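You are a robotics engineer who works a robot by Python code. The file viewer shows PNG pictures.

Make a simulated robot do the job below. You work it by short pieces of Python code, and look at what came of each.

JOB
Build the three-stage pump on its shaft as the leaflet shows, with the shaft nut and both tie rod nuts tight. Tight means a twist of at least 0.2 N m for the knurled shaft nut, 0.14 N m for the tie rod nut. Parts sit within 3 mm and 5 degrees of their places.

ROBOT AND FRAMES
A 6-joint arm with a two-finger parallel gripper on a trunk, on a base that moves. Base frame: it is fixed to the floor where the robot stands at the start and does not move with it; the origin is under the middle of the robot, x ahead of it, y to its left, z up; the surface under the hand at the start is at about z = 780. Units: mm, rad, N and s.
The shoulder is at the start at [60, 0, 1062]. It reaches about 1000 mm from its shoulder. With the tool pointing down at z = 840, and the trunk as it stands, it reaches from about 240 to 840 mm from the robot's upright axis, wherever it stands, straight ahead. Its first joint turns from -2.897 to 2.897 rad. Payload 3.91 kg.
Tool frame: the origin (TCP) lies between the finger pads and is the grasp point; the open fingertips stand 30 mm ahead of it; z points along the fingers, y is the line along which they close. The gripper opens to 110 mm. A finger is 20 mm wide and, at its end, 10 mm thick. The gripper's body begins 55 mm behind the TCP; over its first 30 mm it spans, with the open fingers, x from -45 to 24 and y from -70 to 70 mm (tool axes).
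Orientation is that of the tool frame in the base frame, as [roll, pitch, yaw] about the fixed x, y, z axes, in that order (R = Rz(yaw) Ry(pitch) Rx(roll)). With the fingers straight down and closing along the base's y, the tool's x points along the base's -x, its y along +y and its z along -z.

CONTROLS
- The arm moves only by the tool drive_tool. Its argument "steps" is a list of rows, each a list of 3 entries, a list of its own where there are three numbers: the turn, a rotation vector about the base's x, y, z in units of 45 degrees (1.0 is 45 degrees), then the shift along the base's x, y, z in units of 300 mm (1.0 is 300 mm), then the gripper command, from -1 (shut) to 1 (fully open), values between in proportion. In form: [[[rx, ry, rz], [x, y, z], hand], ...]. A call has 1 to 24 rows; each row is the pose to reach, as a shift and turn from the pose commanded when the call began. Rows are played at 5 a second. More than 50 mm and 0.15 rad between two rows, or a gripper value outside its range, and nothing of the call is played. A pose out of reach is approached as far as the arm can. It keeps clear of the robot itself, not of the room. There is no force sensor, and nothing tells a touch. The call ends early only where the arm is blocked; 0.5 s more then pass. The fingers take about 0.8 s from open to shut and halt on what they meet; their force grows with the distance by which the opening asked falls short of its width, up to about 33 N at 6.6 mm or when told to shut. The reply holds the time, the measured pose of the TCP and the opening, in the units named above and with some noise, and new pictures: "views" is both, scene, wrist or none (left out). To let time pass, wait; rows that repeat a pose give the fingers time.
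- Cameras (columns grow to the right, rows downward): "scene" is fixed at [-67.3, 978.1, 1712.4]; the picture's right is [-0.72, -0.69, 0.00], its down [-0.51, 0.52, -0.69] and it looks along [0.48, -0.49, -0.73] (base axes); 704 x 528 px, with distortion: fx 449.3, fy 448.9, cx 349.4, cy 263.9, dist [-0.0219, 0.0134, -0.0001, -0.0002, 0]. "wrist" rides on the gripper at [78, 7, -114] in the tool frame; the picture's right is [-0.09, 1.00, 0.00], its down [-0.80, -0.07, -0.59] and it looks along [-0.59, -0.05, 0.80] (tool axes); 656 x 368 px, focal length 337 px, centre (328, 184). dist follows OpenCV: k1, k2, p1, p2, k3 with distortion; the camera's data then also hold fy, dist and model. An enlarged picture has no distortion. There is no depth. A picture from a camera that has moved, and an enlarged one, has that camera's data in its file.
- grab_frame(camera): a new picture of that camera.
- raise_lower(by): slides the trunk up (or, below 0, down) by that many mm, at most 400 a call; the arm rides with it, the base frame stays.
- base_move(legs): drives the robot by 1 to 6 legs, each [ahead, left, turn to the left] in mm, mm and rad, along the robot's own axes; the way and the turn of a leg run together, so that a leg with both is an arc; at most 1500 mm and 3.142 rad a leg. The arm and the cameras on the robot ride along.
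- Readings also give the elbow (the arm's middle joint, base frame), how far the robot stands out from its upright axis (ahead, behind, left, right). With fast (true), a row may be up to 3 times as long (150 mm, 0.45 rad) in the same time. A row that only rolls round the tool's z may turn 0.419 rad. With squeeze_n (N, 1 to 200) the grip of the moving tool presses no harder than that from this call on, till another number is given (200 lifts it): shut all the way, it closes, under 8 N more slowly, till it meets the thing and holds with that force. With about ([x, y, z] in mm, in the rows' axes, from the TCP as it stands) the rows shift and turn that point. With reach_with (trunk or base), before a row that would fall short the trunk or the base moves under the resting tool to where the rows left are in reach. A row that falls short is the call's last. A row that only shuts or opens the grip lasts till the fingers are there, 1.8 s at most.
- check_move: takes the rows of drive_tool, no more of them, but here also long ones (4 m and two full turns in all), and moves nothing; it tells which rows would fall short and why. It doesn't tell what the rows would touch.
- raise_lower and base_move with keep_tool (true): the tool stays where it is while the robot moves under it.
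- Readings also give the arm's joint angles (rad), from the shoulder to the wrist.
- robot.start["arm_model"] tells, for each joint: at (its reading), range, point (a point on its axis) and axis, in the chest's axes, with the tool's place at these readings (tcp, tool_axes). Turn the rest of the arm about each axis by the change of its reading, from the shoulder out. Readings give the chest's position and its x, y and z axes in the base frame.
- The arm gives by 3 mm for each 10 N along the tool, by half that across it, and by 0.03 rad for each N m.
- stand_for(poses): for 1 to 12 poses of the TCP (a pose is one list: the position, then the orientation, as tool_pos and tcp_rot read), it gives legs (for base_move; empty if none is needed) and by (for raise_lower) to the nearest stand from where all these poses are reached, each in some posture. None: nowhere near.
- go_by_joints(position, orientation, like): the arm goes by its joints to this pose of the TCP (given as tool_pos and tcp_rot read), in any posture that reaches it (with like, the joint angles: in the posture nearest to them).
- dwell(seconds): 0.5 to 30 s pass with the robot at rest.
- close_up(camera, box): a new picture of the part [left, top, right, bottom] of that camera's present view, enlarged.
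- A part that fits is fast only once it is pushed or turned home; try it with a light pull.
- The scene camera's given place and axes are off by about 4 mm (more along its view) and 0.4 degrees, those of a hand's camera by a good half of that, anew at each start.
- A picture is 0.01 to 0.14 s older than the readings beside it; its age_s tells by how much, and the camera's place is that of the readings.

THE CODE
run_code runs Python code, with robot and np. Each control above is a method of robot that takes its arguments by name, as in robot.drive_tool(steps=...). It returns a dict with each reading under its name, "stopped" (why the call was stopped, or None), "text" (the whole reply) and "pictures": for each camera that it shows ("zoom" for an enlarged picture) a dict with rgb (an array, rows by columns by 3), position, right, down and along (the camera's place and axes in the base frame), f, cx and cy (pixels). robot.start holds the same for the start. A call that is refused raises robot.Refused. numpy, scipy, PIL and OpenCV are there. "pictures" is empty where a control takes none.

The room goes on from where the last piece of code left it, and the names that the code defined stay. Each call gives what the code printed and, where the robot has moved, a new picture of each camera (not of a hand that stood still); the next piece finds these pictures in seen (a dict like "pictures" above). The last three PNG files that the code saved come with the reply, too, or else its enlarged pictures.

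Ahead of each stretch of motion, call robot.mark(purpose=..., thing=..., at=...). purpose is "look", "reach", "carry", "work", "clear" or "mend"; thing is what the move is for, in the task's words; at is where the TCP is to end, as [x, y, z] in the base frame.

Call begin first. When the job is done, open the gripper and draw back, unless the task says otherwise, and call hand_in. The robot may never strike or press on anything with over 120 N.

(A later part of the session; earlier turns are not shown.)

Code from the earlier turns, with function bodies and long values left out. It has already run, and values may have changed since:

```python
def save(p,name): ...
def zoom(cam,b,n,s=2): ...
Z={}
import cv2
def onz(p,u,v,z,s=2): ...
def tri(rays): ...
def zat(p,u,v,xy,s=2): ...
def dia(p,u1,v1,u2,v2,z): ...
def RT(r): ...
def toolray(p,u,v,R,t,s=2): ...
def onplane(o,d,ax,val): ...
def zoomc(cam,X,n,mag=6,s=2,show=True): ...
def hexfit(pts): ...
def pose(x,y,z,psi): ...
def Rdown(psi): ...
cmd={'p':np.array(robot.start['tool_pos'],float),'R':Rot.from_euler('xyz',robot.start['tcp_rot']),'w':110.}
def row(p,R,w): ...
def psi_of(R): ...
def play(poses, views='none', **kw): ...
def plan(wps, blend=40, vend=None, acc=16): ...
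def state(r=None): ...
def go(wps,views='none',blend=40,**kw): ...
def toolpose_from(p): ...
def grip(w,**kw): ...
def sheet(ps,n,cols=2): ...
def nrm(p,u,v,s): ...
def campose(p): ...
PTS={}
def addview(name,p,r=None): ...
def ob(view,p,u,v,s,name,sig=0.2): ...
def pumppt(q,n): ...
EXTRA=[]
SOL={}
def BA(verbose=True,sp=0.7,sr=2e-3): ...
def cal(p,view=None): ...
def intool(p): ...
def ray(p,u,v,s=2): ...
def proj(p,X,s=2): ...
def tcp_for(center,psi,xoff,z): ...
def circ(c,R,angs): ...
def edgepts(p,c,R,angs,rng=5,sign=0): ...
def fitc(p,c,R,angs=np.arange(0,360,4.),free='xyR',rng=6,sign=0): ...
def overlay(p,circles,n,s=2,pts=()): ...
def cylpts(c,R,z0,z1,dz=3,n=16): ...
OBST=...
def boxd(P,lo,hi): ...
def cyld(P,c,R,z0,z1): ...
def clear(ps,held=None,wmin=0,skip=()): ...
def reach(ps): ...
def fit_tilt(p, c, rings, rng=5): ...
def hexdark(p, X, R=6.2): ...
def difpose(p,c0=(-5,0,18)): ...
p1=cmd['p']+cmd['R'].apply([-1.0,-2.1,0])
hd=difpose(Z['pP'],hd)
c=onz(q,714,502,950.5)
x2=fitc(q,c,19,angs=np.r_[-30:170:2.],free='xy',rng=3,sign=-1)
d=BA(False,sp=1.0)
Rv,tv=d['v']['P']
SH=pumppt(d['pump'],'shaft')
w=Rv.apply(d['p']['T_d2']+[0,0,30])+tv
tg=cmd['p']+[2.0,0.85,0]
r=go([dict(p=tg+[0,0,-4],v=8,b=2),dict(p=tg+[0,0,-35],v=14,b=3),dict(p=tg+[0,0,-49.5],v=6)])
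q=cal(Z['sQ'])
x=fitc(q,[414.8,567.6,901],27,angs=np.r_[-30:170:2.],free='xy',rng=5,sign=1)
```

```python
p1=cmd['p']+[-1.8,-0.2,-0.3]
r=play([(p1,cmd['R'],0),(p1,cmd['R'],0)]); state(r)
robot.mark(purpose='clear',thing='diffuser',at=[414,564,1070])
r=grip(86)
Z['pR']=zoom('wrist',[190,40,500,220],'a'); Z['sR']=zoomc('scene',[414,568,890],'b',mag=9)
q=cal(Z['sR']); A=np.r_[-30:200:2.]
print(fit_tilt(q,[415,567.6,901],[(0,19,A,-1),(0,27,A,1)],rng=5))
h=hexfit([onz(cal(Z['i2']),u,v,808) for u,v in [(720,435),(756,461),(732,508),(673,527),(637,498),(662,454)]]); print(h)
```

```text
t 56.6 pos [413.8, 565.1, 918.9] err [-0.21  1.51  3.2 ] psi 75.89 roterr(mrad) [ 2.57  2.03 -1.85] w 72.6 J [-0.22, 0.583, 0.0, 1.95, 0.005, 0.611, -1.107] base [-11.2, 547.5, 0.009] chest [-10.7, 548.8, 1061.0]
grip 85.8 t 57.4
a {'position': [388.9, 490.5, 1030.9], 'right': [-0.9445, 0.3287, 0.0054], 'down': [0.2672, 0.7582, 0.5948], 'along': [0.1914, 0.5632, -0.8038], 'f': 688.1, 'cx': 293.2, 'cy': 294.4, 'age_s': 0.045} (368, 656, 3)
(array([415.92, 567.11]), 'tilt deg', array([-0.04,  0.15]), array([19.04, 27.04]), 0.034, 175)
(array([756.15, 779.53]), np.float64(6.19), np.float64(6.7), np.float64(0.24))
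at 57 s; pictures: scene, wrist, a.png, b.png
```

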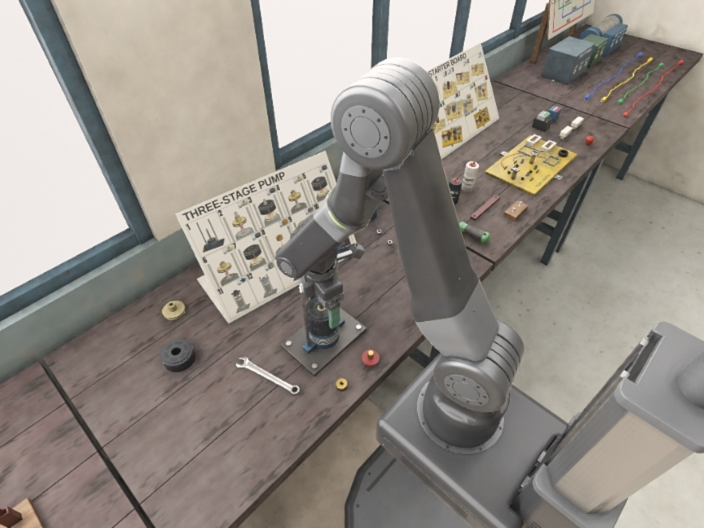

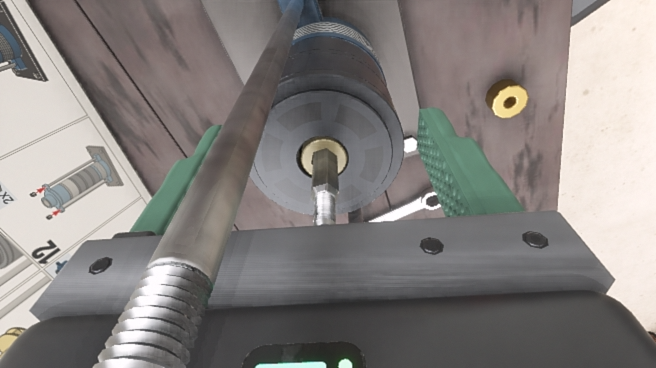

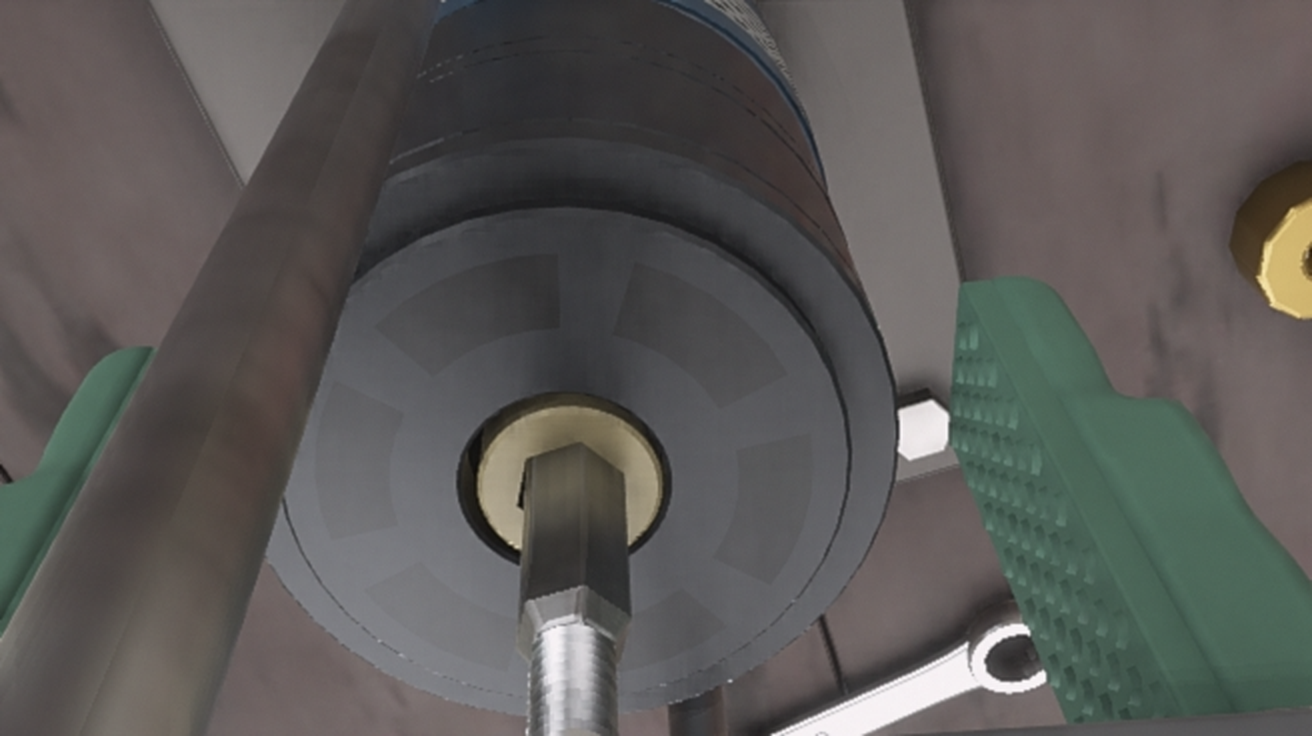

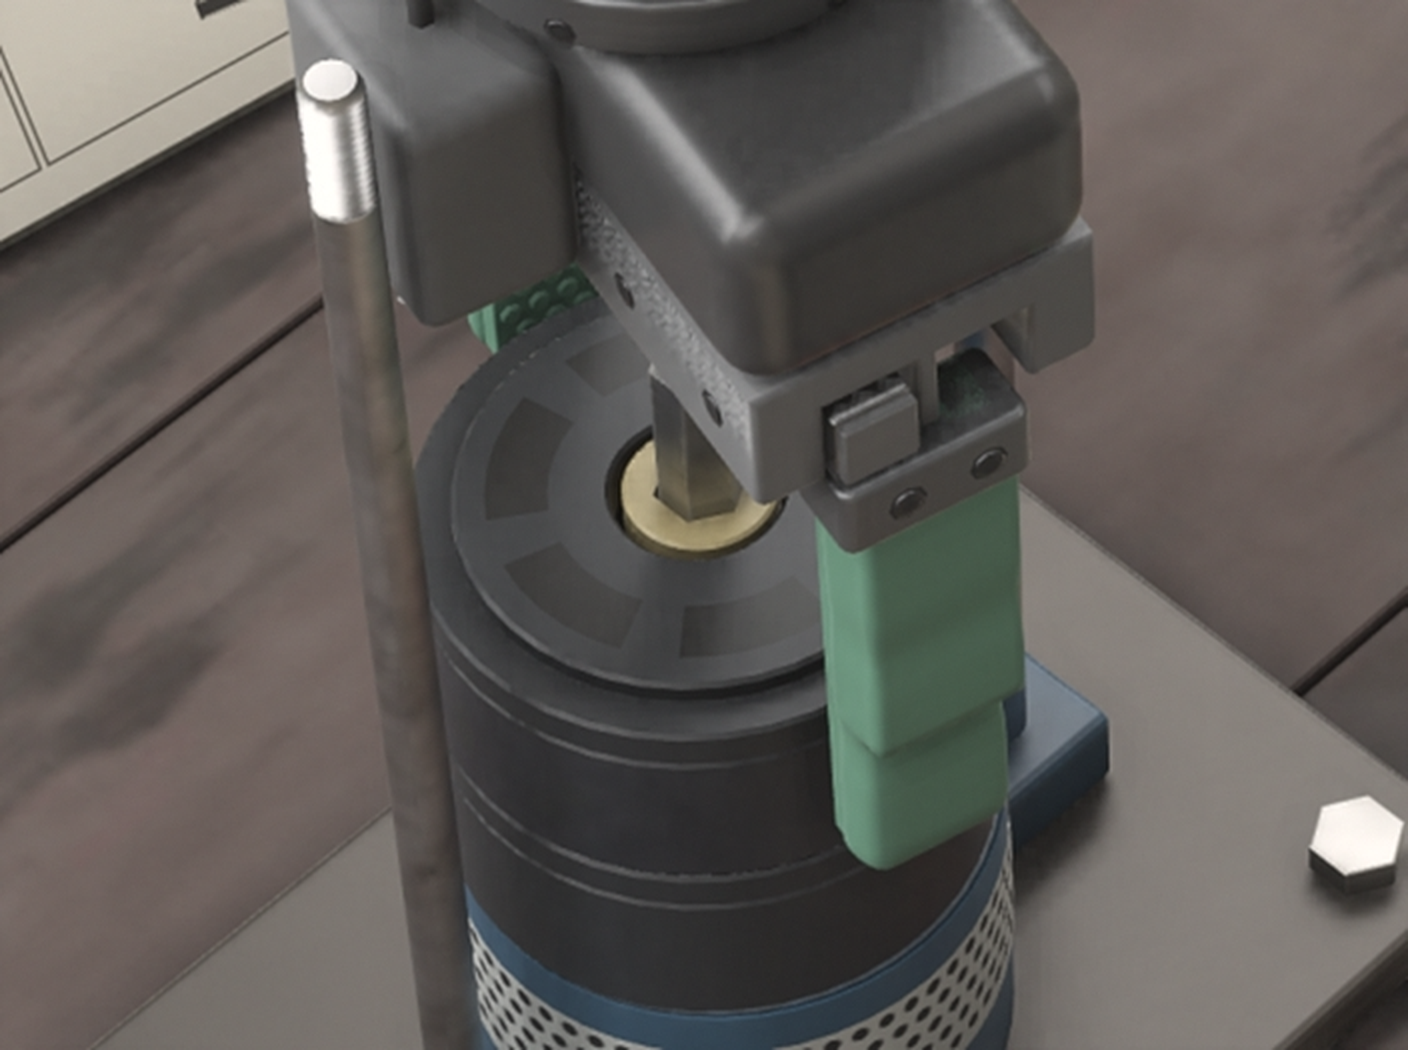

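```python
OBST['stack']=cylpts(SH,38,790,899,n=48)
OFF=np.array([-1.0,1.5,1.5]); p0=cmd['p'].copy()
psi_pick=23; g=tcp_for(h[0],psi_pick,-5,808-11.5+30)-OFF
wps=[dict(p=p0+[0,0,65],w=80,v=32,b=1),dict(p=p0+[0,0,160],w=60,b=45),dict(p=[570,790,1060],psi=40,w=40,b=90),dict(p=g+[-5,5,90],psi=psi_pick,w=36,b=45),dict(p=g,v=22)]
ps=plan(wps); clear(ps); reach(ps); print(len(ps))
```

```text
{('rodL', 'finger'): (18.7, [438.0, 601.0, 1073.0]), ('rodL', 'body'): (2.2, [413.0, 565.0, 921.0]), ('rodL', 'flange'): (9.7, [413.0, 565.0, 921.0]), ('rodR', 'body'): (16.8, [413.0, 565.0, 921.0]), ('rodR', 'flange'): (5.0, [413.0, 565.0, 921.0]), ('rodR', 'cam'): (15.7, [413.0, 565.0, 921.0]), ('stack', 'finger'): (3.8, [413.0, 565.0, 928.0])}
every row is in reach
20
at 57 s; pictures: scene, wrist
```

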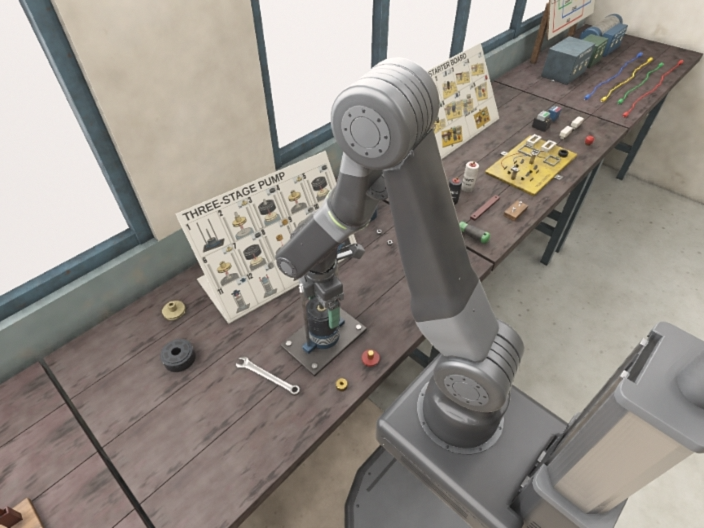

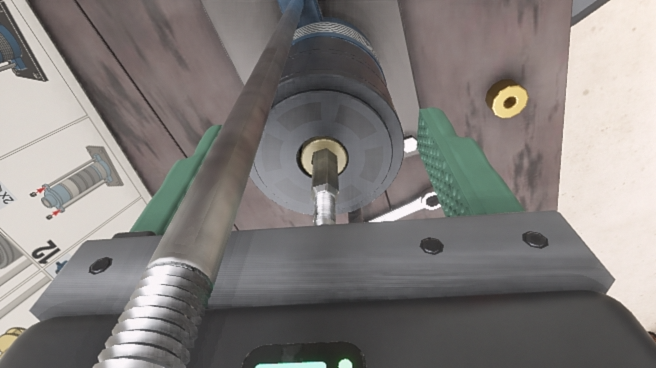

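```python
wps[0]['p']=p0+[0,-2,65]; wps[1]['p']=p0+[0,-2,162]
ps=plan(wps)
robot.mark(purpose='reach',thing='impeller',at=(g+OFF).round().tolist())
r=play(ps); state(r)
Z['i2w']=zoom('wrist',[245,68,405,190],'a'); Z['i2s']=zoomc('scene',[740,770,860],'b',mag=5)
```

```text
t 61.9 pos [752.5, 778.2, 825.6] err [-0.04  2.12  0.6 ] psi 22.84 roterr(mrad) [-2.1   3.45 -2.83] w 35.9 J [-0.403, 1.365, 0.0, 0.539, 0.0, 1.237, 0.003] base [-11.2, 547.5, 0.009] chest [-9.5, 549.8, 1062.8]
a {'position': [678.2, 754.3, 940.1], 'right': [-0.3071, 0.9517, -0.0], 'down': [0.7667, 0.2474, 0.5923], 'along': [0.5637, 0.1819, -0.8057], 'f': 1015.3, 'cx': 337.0, 'cy': 349.9, 'age_s': 0.043} (368, 656, 3)
at 62 s; pictures: scene, wrist, a.png, b.png
```

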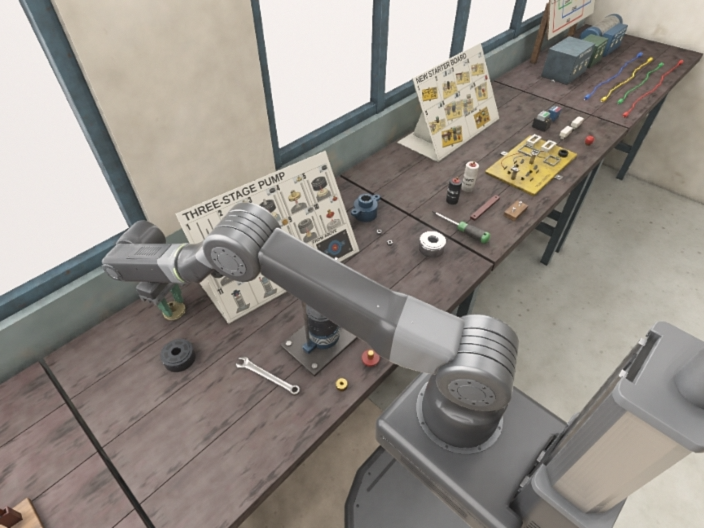

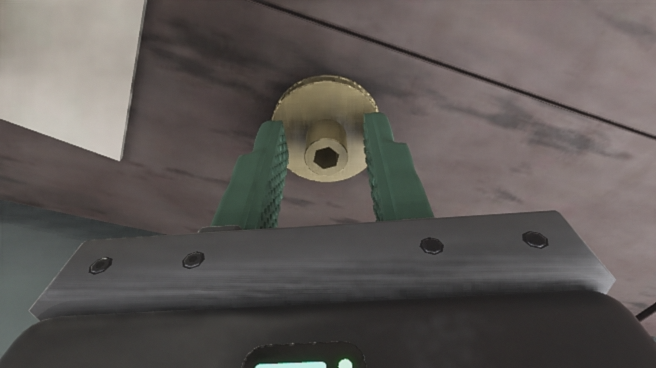

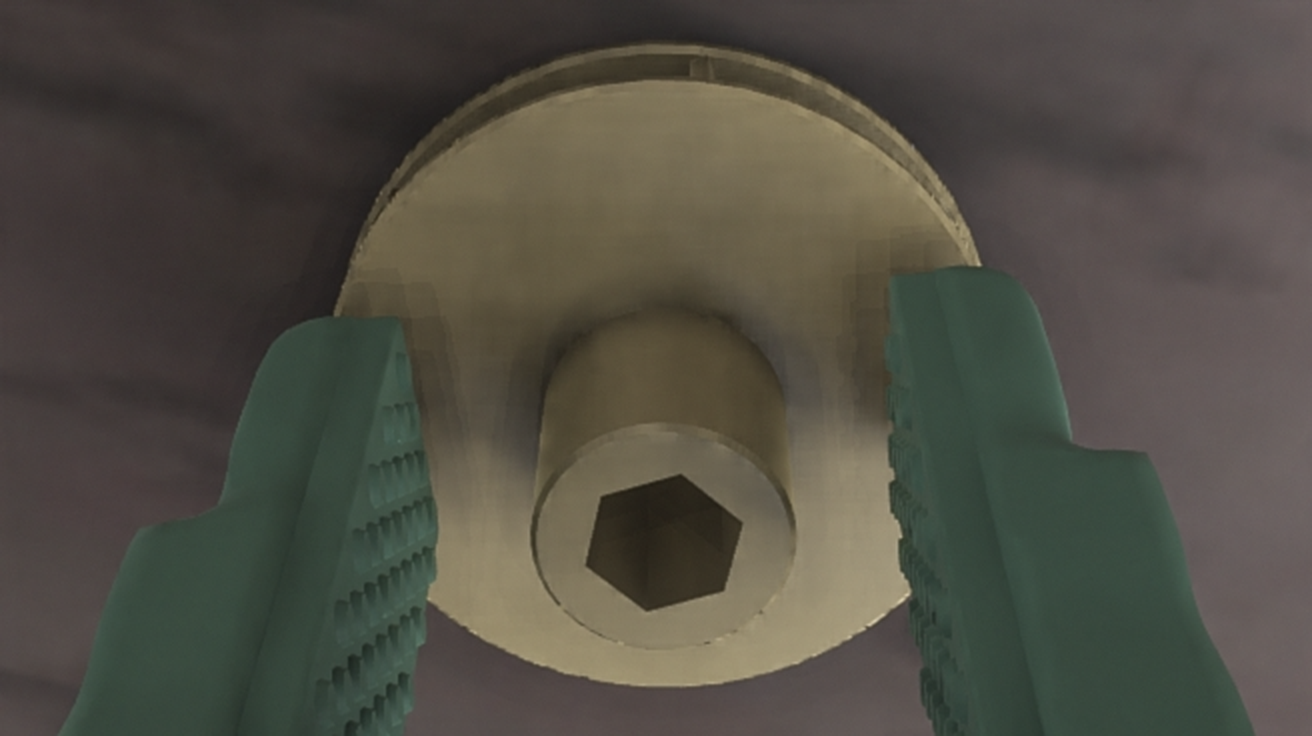

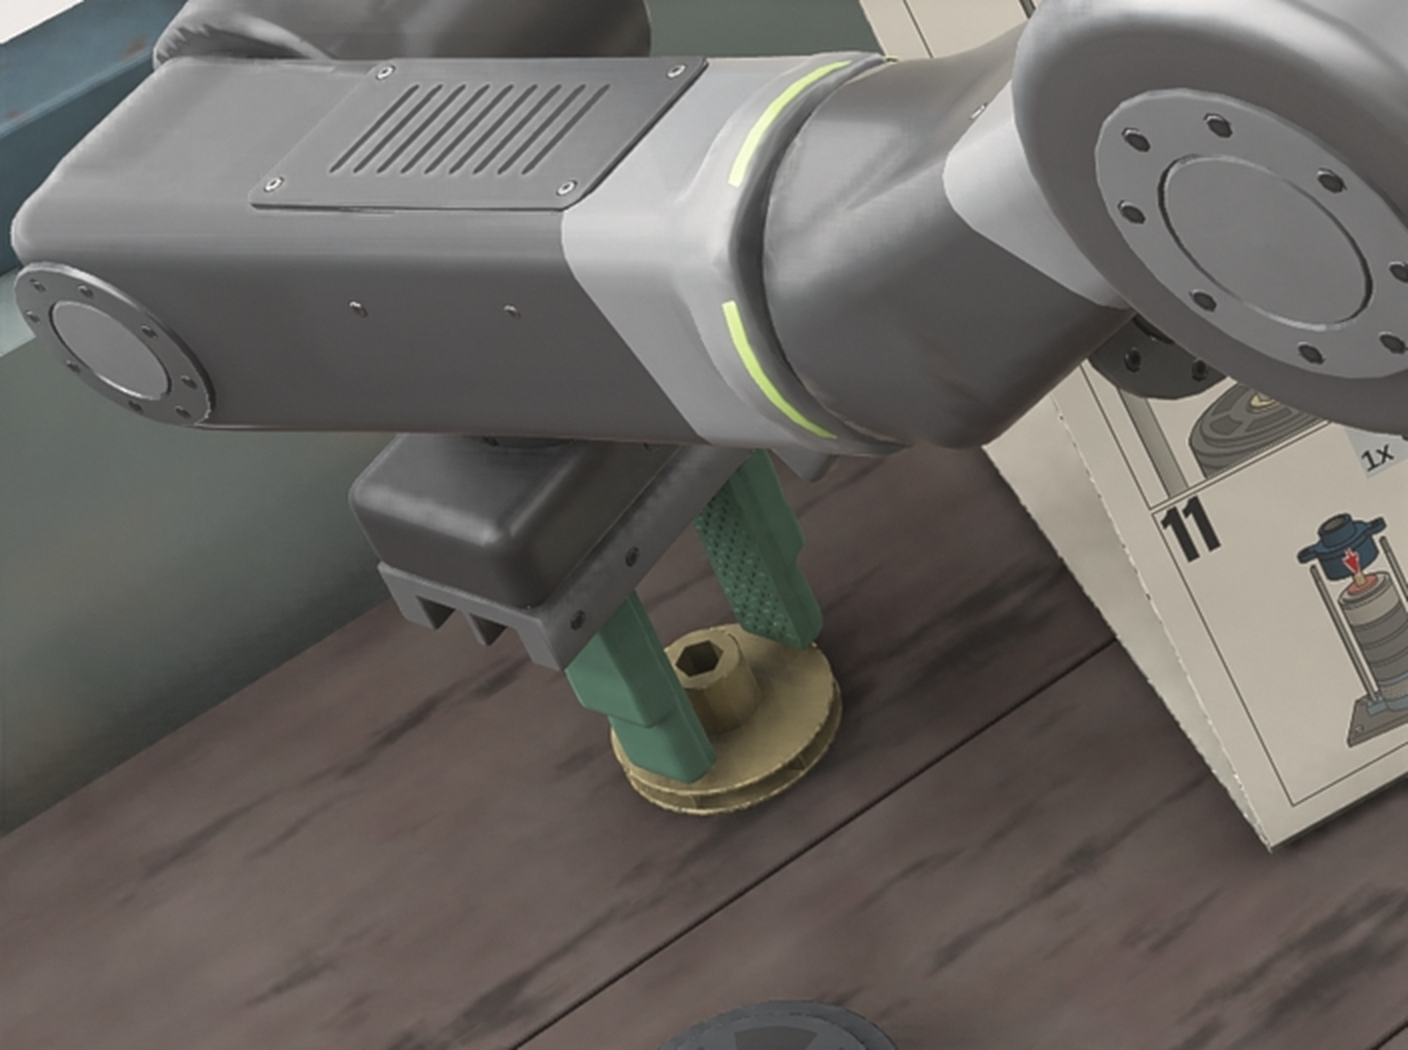

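```python
r=grip(0)
Z['i2w2']=zoom('wrist',[245,68,405,190],'a')
def imppose(p):
    q=intool(p); x=fitc(q,[-5,0,39.5],28,angs=np.r_[75:110:1.5,250:285:1.5,165:195:1.5,-60:60:2],rng=4)
    return x
for k in ('hC','i1w2','i2w2'): print(k,imppose(Z[k]))
```

```text
grip 18.9 t 63.2
a {'position': [677.3, 754.4, 940.3], 'right': [-0.3082, 0.9513, -0.0007], 'down': [0.7668, 0.2488, 0.5917], 'along': [0.563, 0.1819, -0.8062], 'f': 1015.3, 'cx': 337.0, 'cy': 349.9, 'age_s': 0.031} (368, 656, 3)
hC (array([-4.73, -0.07, 39.5 , 28.17]), 0.091, 118)
i1w2 (array([-4.34, -0.28, 39.5 , 28.19]), 0.05, 118)
i2w2 (array([-4.96, -0.18, 39.5 , 28.54]), 0.033, 117)
at 63 s; pictures: scene, wrist, a.png
```

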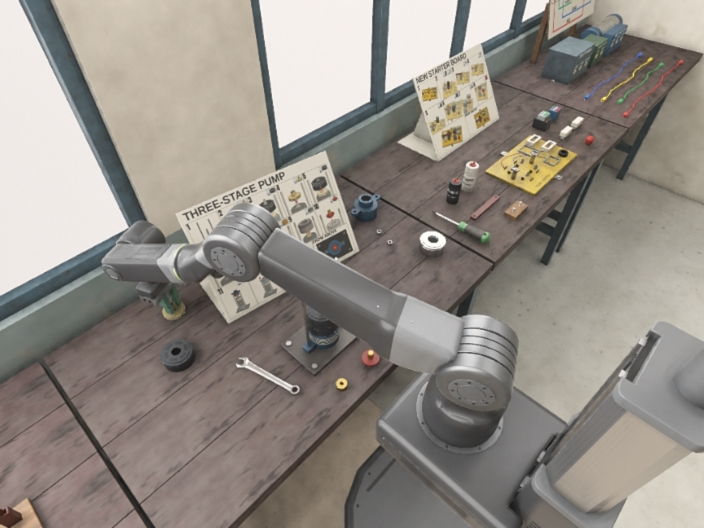

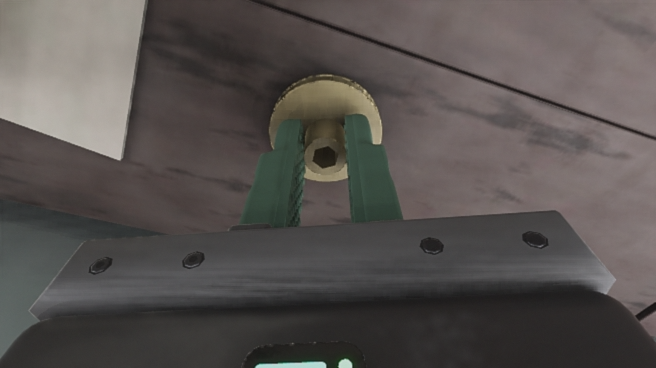

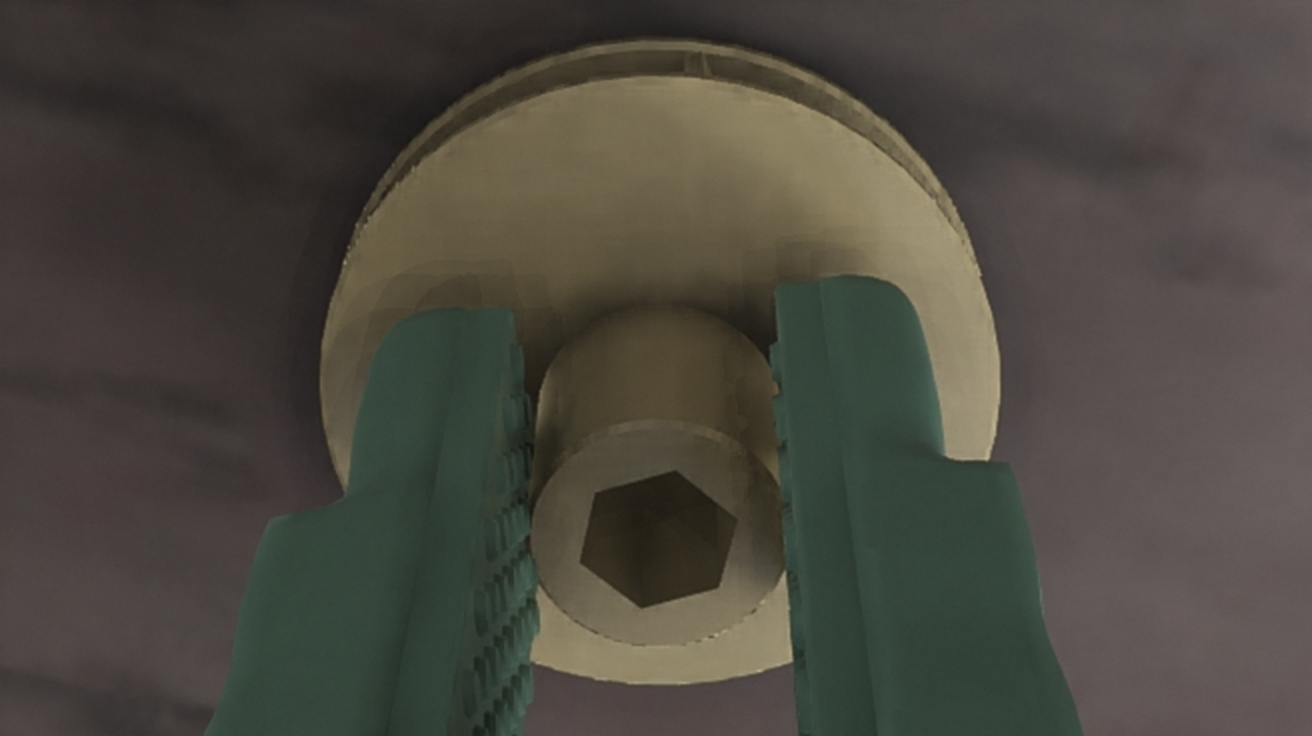

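```python
q=intool(Z['i2w2']); hv5=[(676,470),(738,519),(720,587),(642,608),(579,562),(595,493)]
h=hexfit([onz(q,u,v,17.3) for u,v in hv5]); print(h); hub=np.array([*h[0],17.3])
psi=(0.7-180+h[2]-60)%60+60; print(psi)
OFF=np.array([-0.8,1.2,1.8])
t=np.array([SH[0],SH[1],1001])-Rdown(psi).apply([hub[0],hub[1],0])-OFF; p0=cmd['p'].copy()
wps=[dict(p=p0+[-5,5,90],v=35,b=45),dict(p=[560,780,1100],psi=42,b=90),dict(p=[t[0],t[1],1108],psi=psi,b=32),dict(p=t,v=30)]
ps=plan(wps); clear(ps,held=(hub,28.2,17,48),wmin=18)
robot.mark(purpose='carry',thing='impeller',at=[round(t[0]),round(t[1]),949])
r=play(ps); state(r)
Z['pS']=zoom('wrist',[215,0,495,190],'a'); Z['sS']=zoomc('scene',[414,568,960],'b',mag=9)
```

```text
(array([-4.01, -0.02]), np.float64(6.26), np.float64(17.0), np.float64(0.07))
77.69999999999999
{('rodL', 'held'): (17.5, [414.0, 564.0, 1075.0]), ('rodR', 'held'): (17.7, [413.0, 563.0, 1001.0]), ('shaft', 'finger'): (24.5, [413.0, 563.0, 1001.0]), ('shaft', 'held'): (6.3, [413.0, 563.0, 1001.0])}
t 68.0 pos [414.0, 560.9, 1001.0] err [-0.24 -1.36  1.8 ] psi 77.38 roterr(mrad) [-2.15  4.16 -5.53] w 18.9 J [-0.216, 0.393, 0.0, 1.887, -0.002, 0.866, -1.134] base [-11.2, 547.5, 0.009] chest [-10.9, 548.8, 1061.5]
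a {'position': [392.3, 488.0, 1115.0], 'right': [-0.9536, 0.3011, 0.0035], 'down': [0.2449, 0.7687, 0.5909], 'along': [0.1753, 0.5643, -0.8068], 'f': 651.9, 'cx': 275.7, 'cy': 356.4, 'age_s': 0.047} (368, 656, 3)
at 68 s; pictures: scene, wrist, a.png, b.png
```

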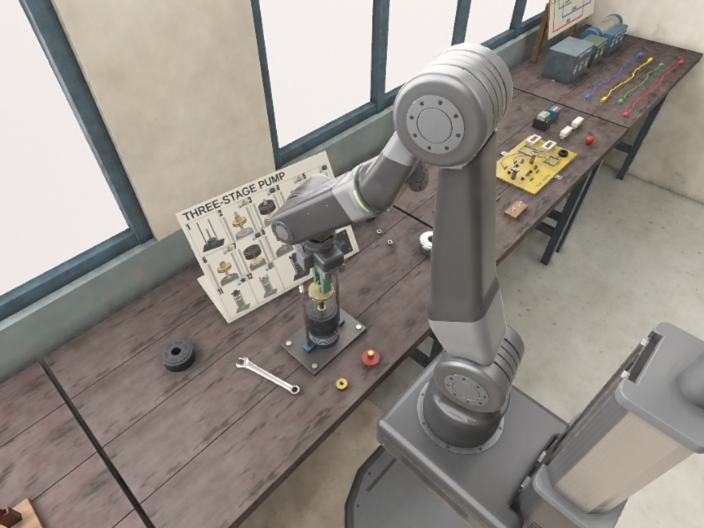

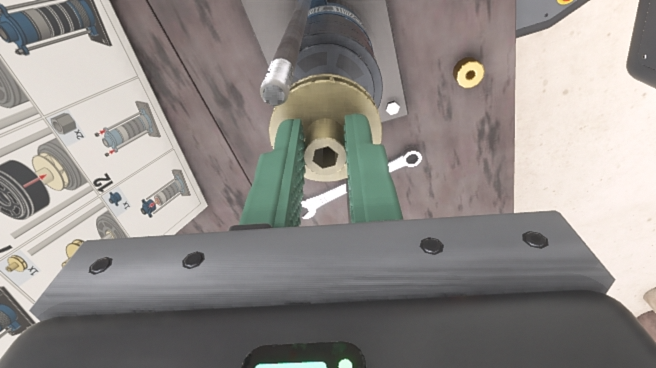

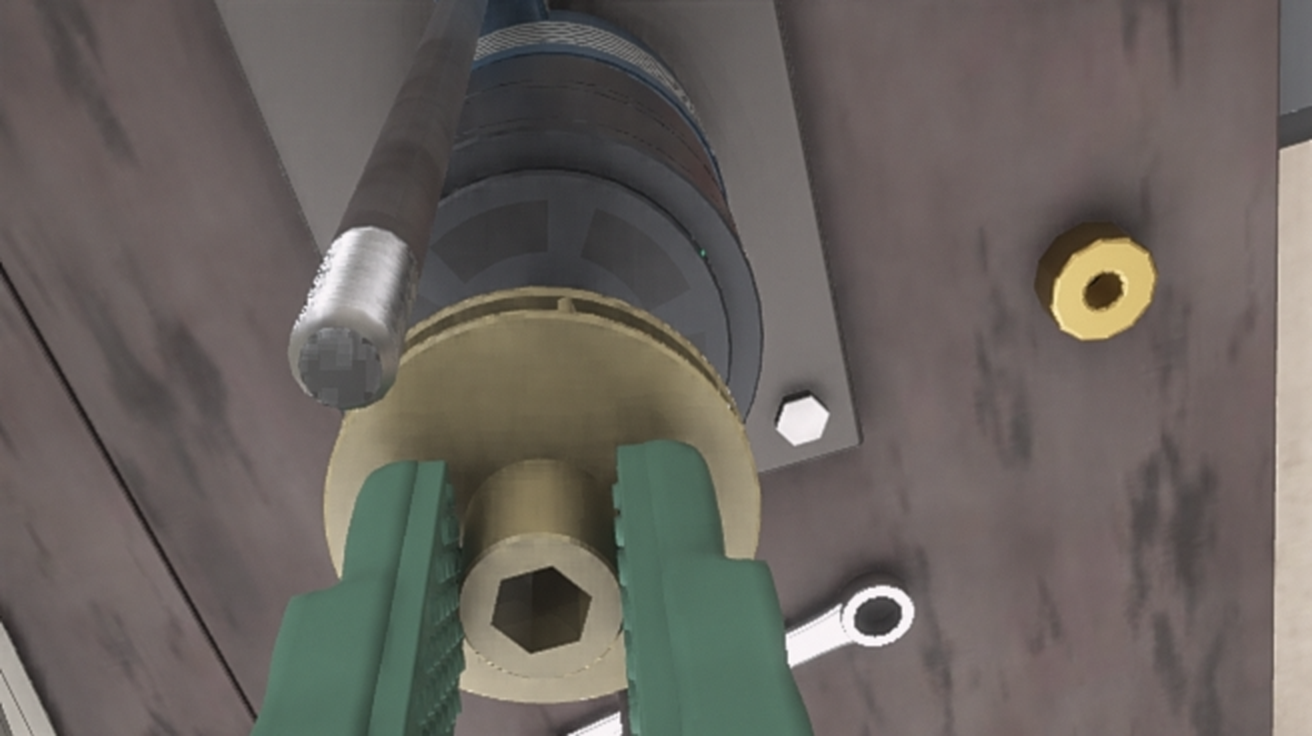

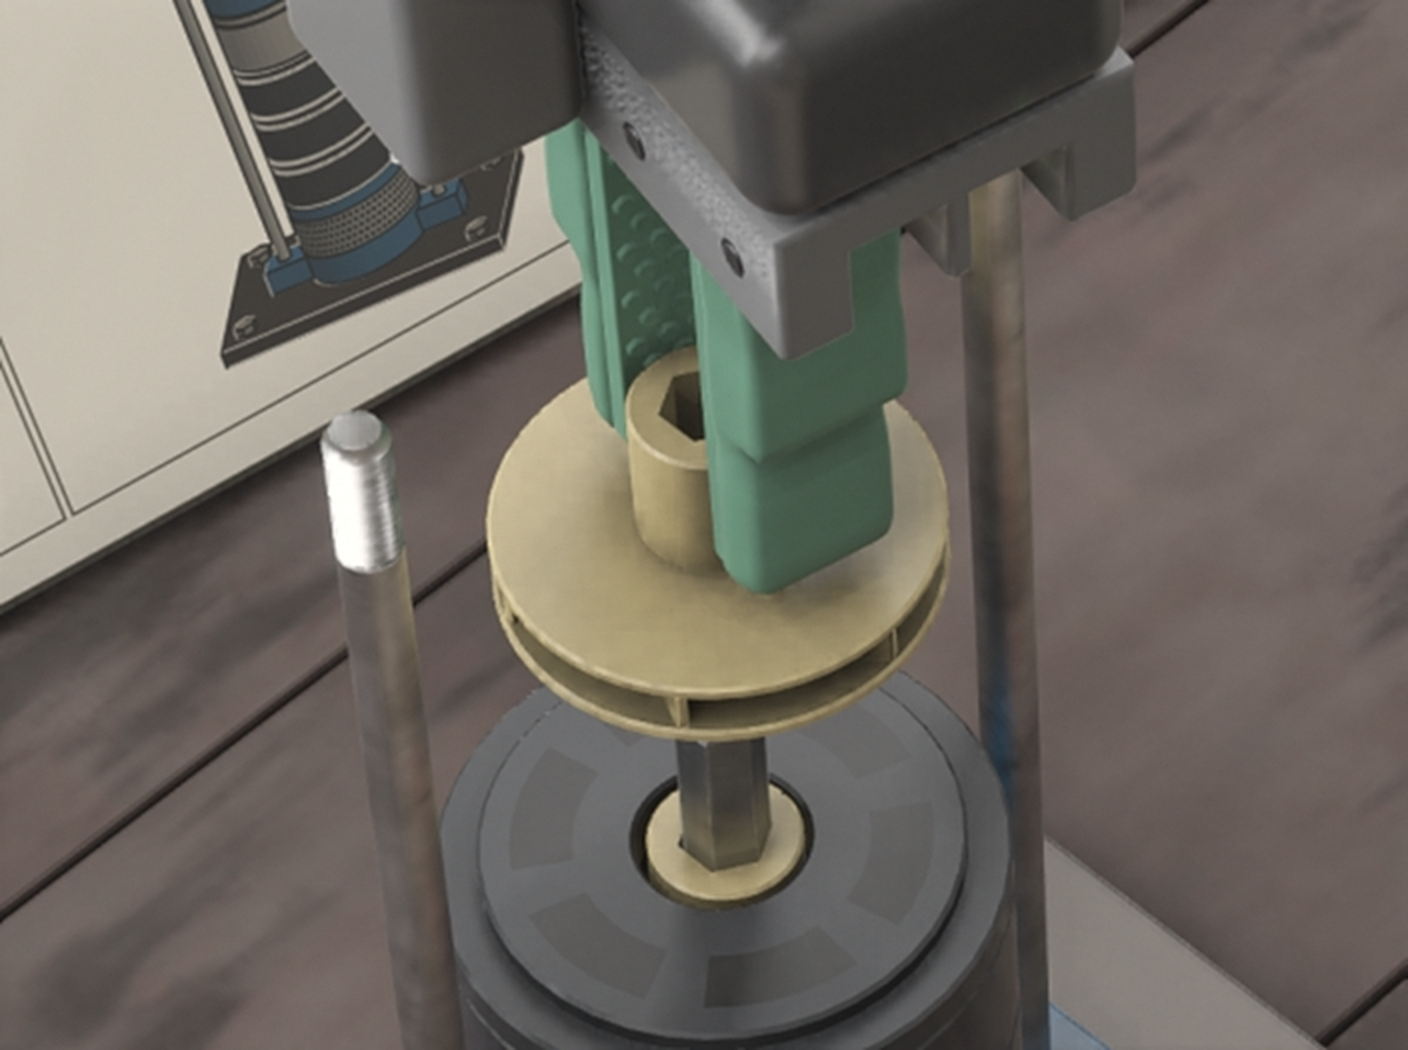

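```python
addview('S',Z['pS']); PTS['T_hub3']=hub.copy()
EXTRA.append(lambda d,h=hub.copy():(d['p']['T_hub3'][2]-h[2])/.7)
ob('S',Z['pS'],339,367,2,'P_rodR',.15);ob('S',Z['pS'],802.5,420,2,'P_B4',.3);ob('S',Z['pS'],1104,291,2,'snut',.5)
ob('S',Z['i2w2'],*np.mean(hv5,0),2,'T_hub3',.1)
q=cal(Z['sS']); hx=hexfit([onz(q,u,v,984.5) for u,v in [(673,377),(659,416),(696,441)]]); print(hx)
x2=fitc(q,[*hx[0],984.5-20.6],28,angs=np.r_[20:100:3,200:250:3],free='xy',rng=5); print(x2)
ob('S',Z['sS'],*proj(q,[*((x2[0][:2]+hx[0])/2),984.5])[0],2,'T_hub3',.25)
d=BA(False,sp=1.0); Rv,tv=d['v']['S']; SH=pumppt(d['pump'],'shaft'); w=Rv.apply(d['p']['T_hub3']+[0,0,29])+tv; print(d['p']['T_hub3'],tv,w,SH,'dx',SH-w,(Rv*cmd['R'].inv()).as_rotvec()*1000,'OFF',tv-cmd['p'])
print('hub2 top',zat(q,726,838,SH[:2]))
```

```text
(array([414.11, 565.1 ]), np.float64(6.14), np.float64(1.8), np.float64(0.12))
(array([414.08, 565.3 , 963.9 ,  28.  ]), 0.051, 43)
[-3.66  0.01 16.96] [ 414.38  561.29 1000.42] [414.98 564.74 954.45] [414.54 567.47 946.7 ] dx [-0.44  2.73 -7.75] [-2.6   3.97 -4.08] OFF [ 0.14 -0.98  1.22]
hub2 top [414.61 567.56 901.89]
at 68 s; pictures: none, as the robot has not moved
```

```python
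def slip(p0,p1,box):
    a=cv2.cvtColor(p0['rgb'],cv2.COLOR_RGB2GRAY).astype(np.float32); b=cv2.cvtColor(p1['rgb'],cv2.COLOR_RGB2GRAY).astype(np.float32)
    x0,y0,x1,y1=[v//2 for v in box]; m=cv2.matchTemplate(b[y0-12:y1+12,x0-12:x1+12],a[y0:y1,x0:x1],cv2.TM_CCOEFF_NORMED); j=np.unravel_index(m.argmax(),m.shape); return (j[1]-12,j[0]-12,round(float(m.max()),2))
tg=cmd['p']+[-0.4,2.5,0]
r=go([dict(p=tg+[0,0,-3],v=6,b=2),dict(p=tg+[0,0,-24],v=8)])
Z['pT']=zoom('wrist',[215,0,495,190],'a'); s=slip(Z['pS'],Z['pT'],(490,292,640,340)); print(s)
if r['tool_pos'][2]-cmd['p'][2]<4.5 and abs(s[1])<=1:
    r=go([dict(p=tg+[0,0,-51.8],v=8)])
    Z['pU']=zoom('wrist',[215,0,495,190],'b'); print(slip(Z['pS'],Z['pU'],(490,292,640,340)))
Z['sU']=zoomc('scene',[414,568,920],'c',mag=9)
```

```text
4 rows
t 69.3 pos [413.2, 565.4, 977.1] err [-0.64  0.64  1.9 ] psi 77.50 roterr(mrad) [-2.16  4.15 -3.53] w 18.9 J [-0.222, 0.443, 0.0, 1.915, -0.002, 0.789, -1.127] base [-11.2, 547.5, 0.009] chest [-10.9, 548.8, 1061.5]
a {'position': [388.4, 489.4, 1091.7], 'right': [-0.9535, 0.3011, 0.0038], 'down': [0.2451, 0.7685, 0.5911], 'along': [0.1751, 0.5645, -0.8066], 'f': 651.9, 'cx': 275.7, 'cy': 356.4, 'age_s': 0.034} (368, 656, 3)
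(np.int64(0), np.int64(0), 0.95)
4 rows
t 70.7 pos [413.0, 565.2, 949.1] err [-0.84  0.44  1.7 ] psi 77.67 roterr(mrad) [-0.85  0.79 -0.53] w 18.9 J [-0.227, 0.504, 0.0, 1.939, -0.005, 0.698, -1.122] base [-11.2, 547.4, 0.009] chest [-11.0, 548.5, 1061.6]
b {'position': [387.9, 491.2, 1063.1], 'right': [-0.9533, 0.3018, -0.0012], 'down': [0.2427, 0.769, 0.5914], 'along': [0.1795, 0.5636, -0.8064], 'f': 651.9, 'cx': 275.7, 'cy': 356.4, 'age_s': 0.039} (368, 656, 3)
(np.int64(0), np.int64(0), 0.9)
at 71 s; pictures: scene, wrist, a.png, b.png, c.png
```

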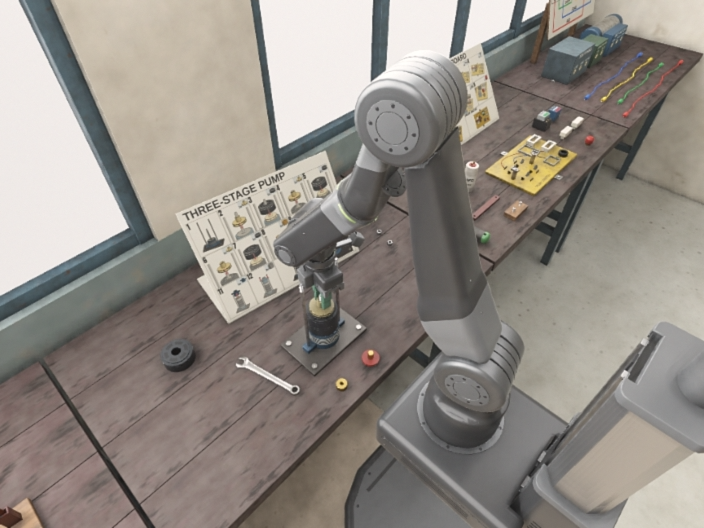

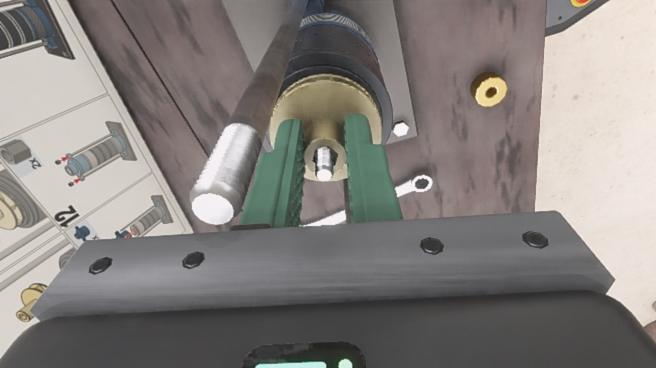

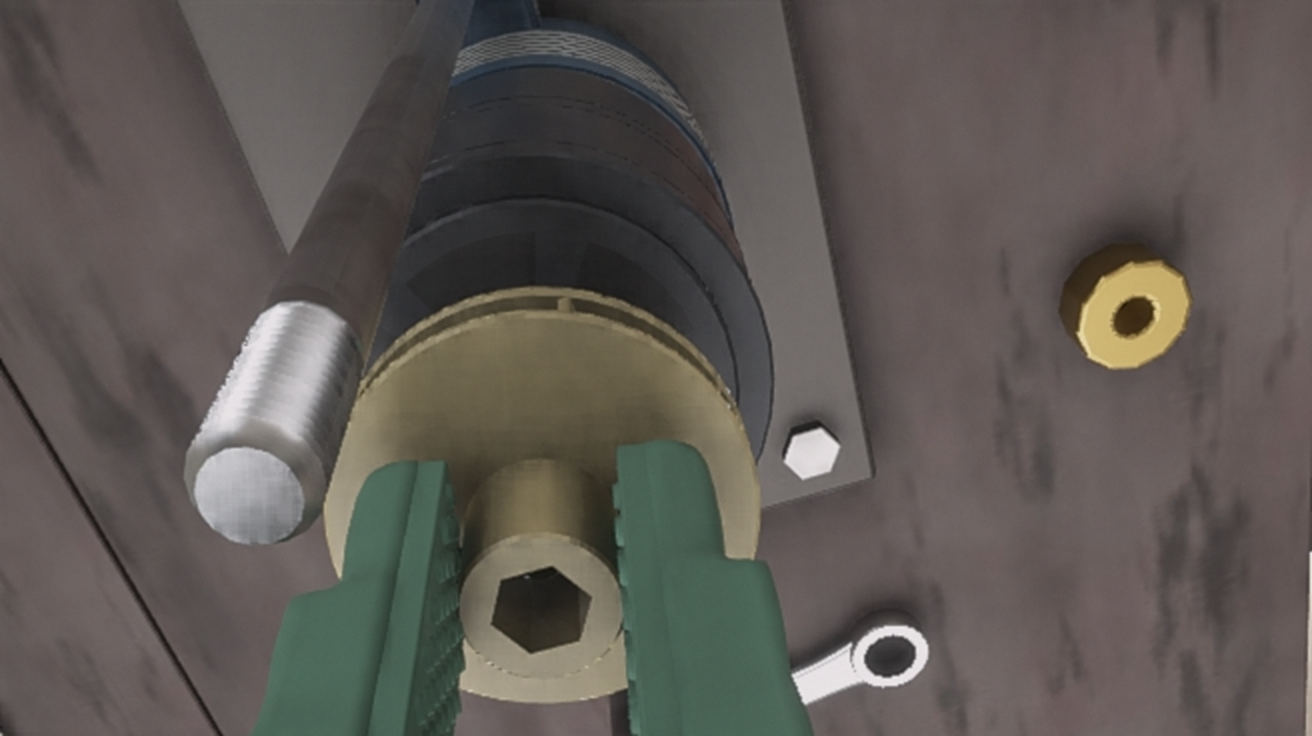

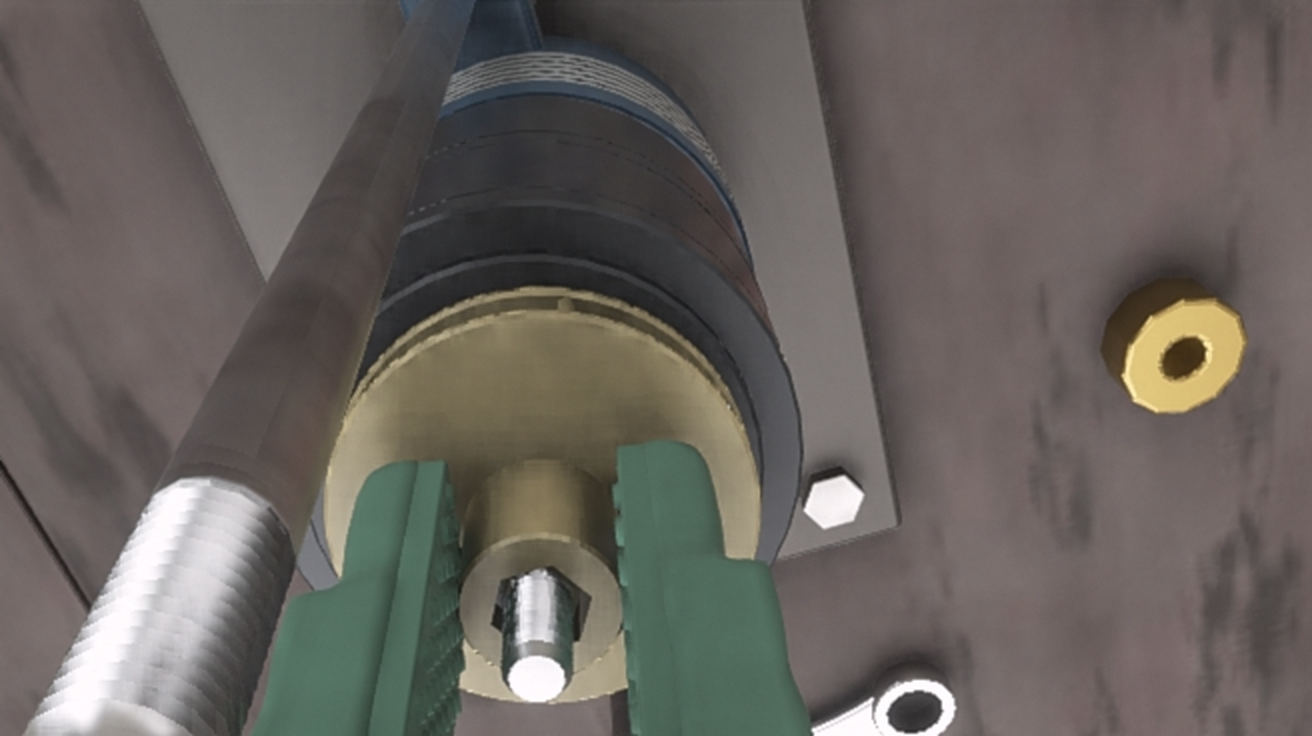

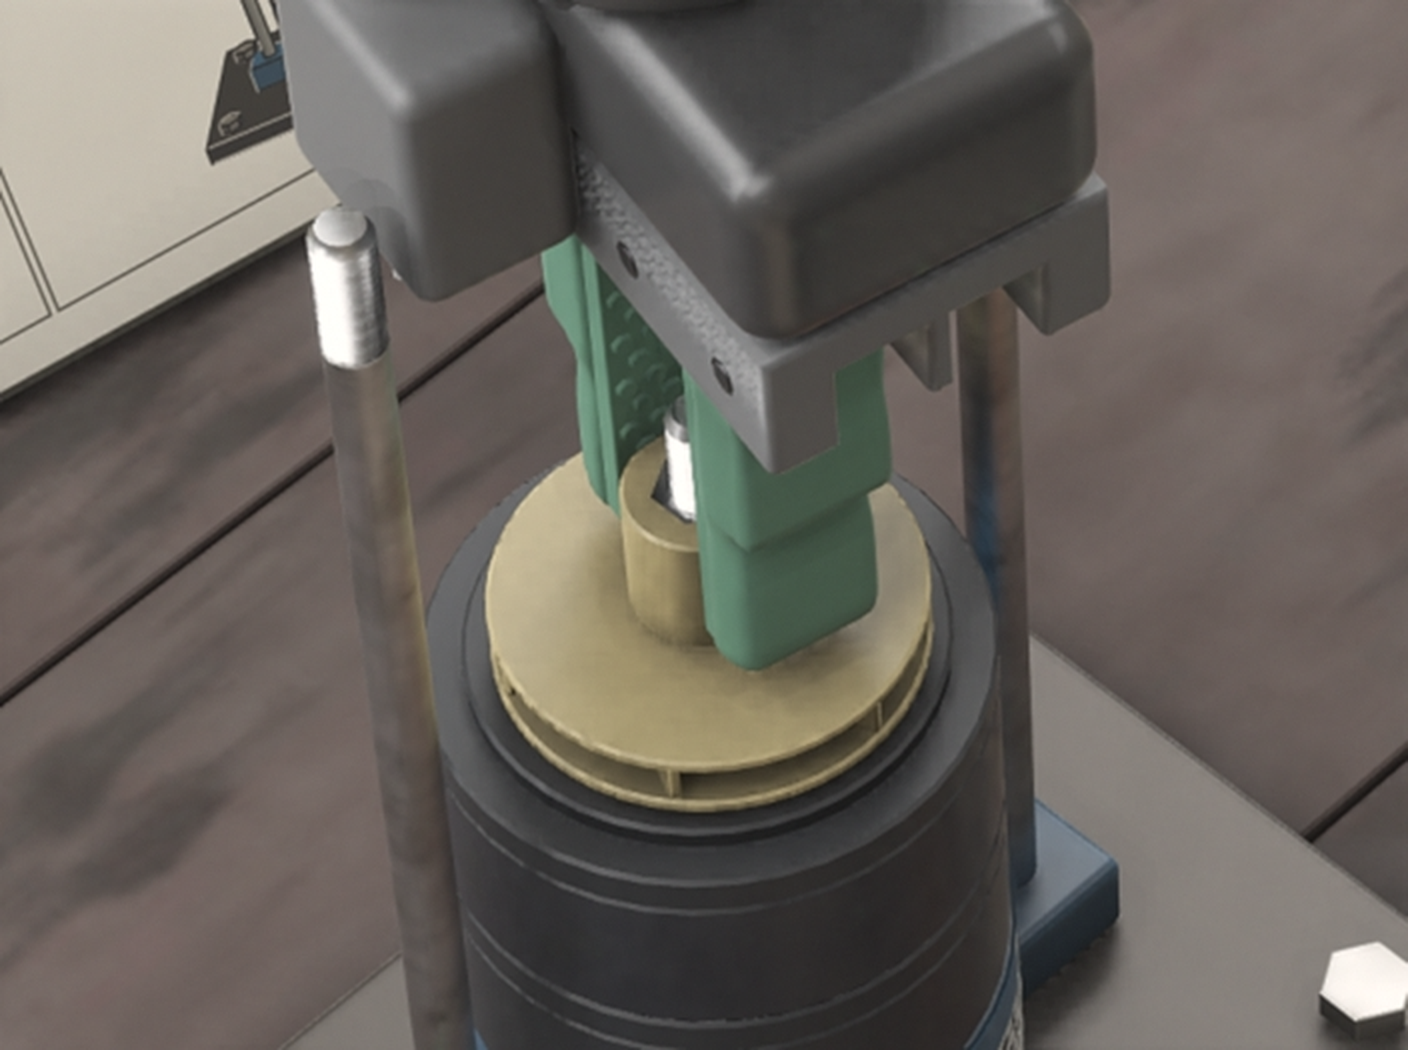

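```python
robot.mark(purpose='clear',thing='impeller',at=[414,563,1070])
r=grip(34)
OBST['stack']=np.concatenate([cylpts(SH,38,790,899,n=48),cylpts(SH,28,899,912,n=32),cylpts(SH,10,899,932)])
p0=cmd['p'].copy(); OFF=np.array([-0.8,1.8,1.2])
D3=SOL['p']['dif3']; g=tcp_for(D3,76,-5,D3[2]+17.5)-OFF
wps=[dict(p=p0+[0,-1,40],w=40,v=30,b=1),dict(p=p0+[0,-1,135],w=60,psi=76,b=40),dict(p=[525,730,1060],w=88,b=80),dict(p=g+[0,0,70],b=35),dict(p=g,v=22)]
ps=plan(wps); clear(ps); 
robot.mark(purpose='reach',thing='diffuser',at=(g+OFF).round().tolist())
r=play(ps); state(r)
Z['g3']=zoom('wrist',[190,40,470,220],'a')
hd=difpose(Z['g3']); print(hd)
```

```text
grip 33.4 t 71.6
{('rodL', 'finger'): (22.0, [454.0, 626.0, 1075.0]), ('rodL', 'body'): (1.2, [413.0, 566.0, 952.0]), ('rodR', 'body'): (18.2, [413.0, 566.0, 969.0]), ('shaft', 'finger'): (10.5, [413.0, 566.0, 952.0]), ('stack', 'finger'): (6.2, [413.0, 566.0, 952.0])}
t 76.0 pos [622.1, 842.5, 830.2] err [0.63 2.98 2.87] psi 75.95 roterr(mrad) [ 1.11  0.33 -0.86] w 88.2 J [-0.574, 1.147, 0.0, 1.037, 0.002, 0.955, -0.75] base [-11.2, 547.5, 0.009] chest [-8.7, 549.7, 1060.7]
a {'position': [595.0, 766.6, 943.0], 'right': [-0.9443, 0.329, 0.0007], 'down': [0.2646, 0.7583, 0.5957], 'along': [0.1955, 0.5627, -0.8032], 'f': 688.1, 'cx': 323.9, 'cy': 294.4, 'age_s': 0.04} (368, 656, 3)
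(array([-4.74,  0.66, 18.  , 27.18]), 0.035, 133) [-4.21  0.71 17.15]
(array([-4.74,  0.67, 18.  , 19.12]), 0.035, 141) [-4.23  0.71 17.19]
[-4.21  0.71 17.15]
at 76 s; pictures: scene, wrist, a.png
```

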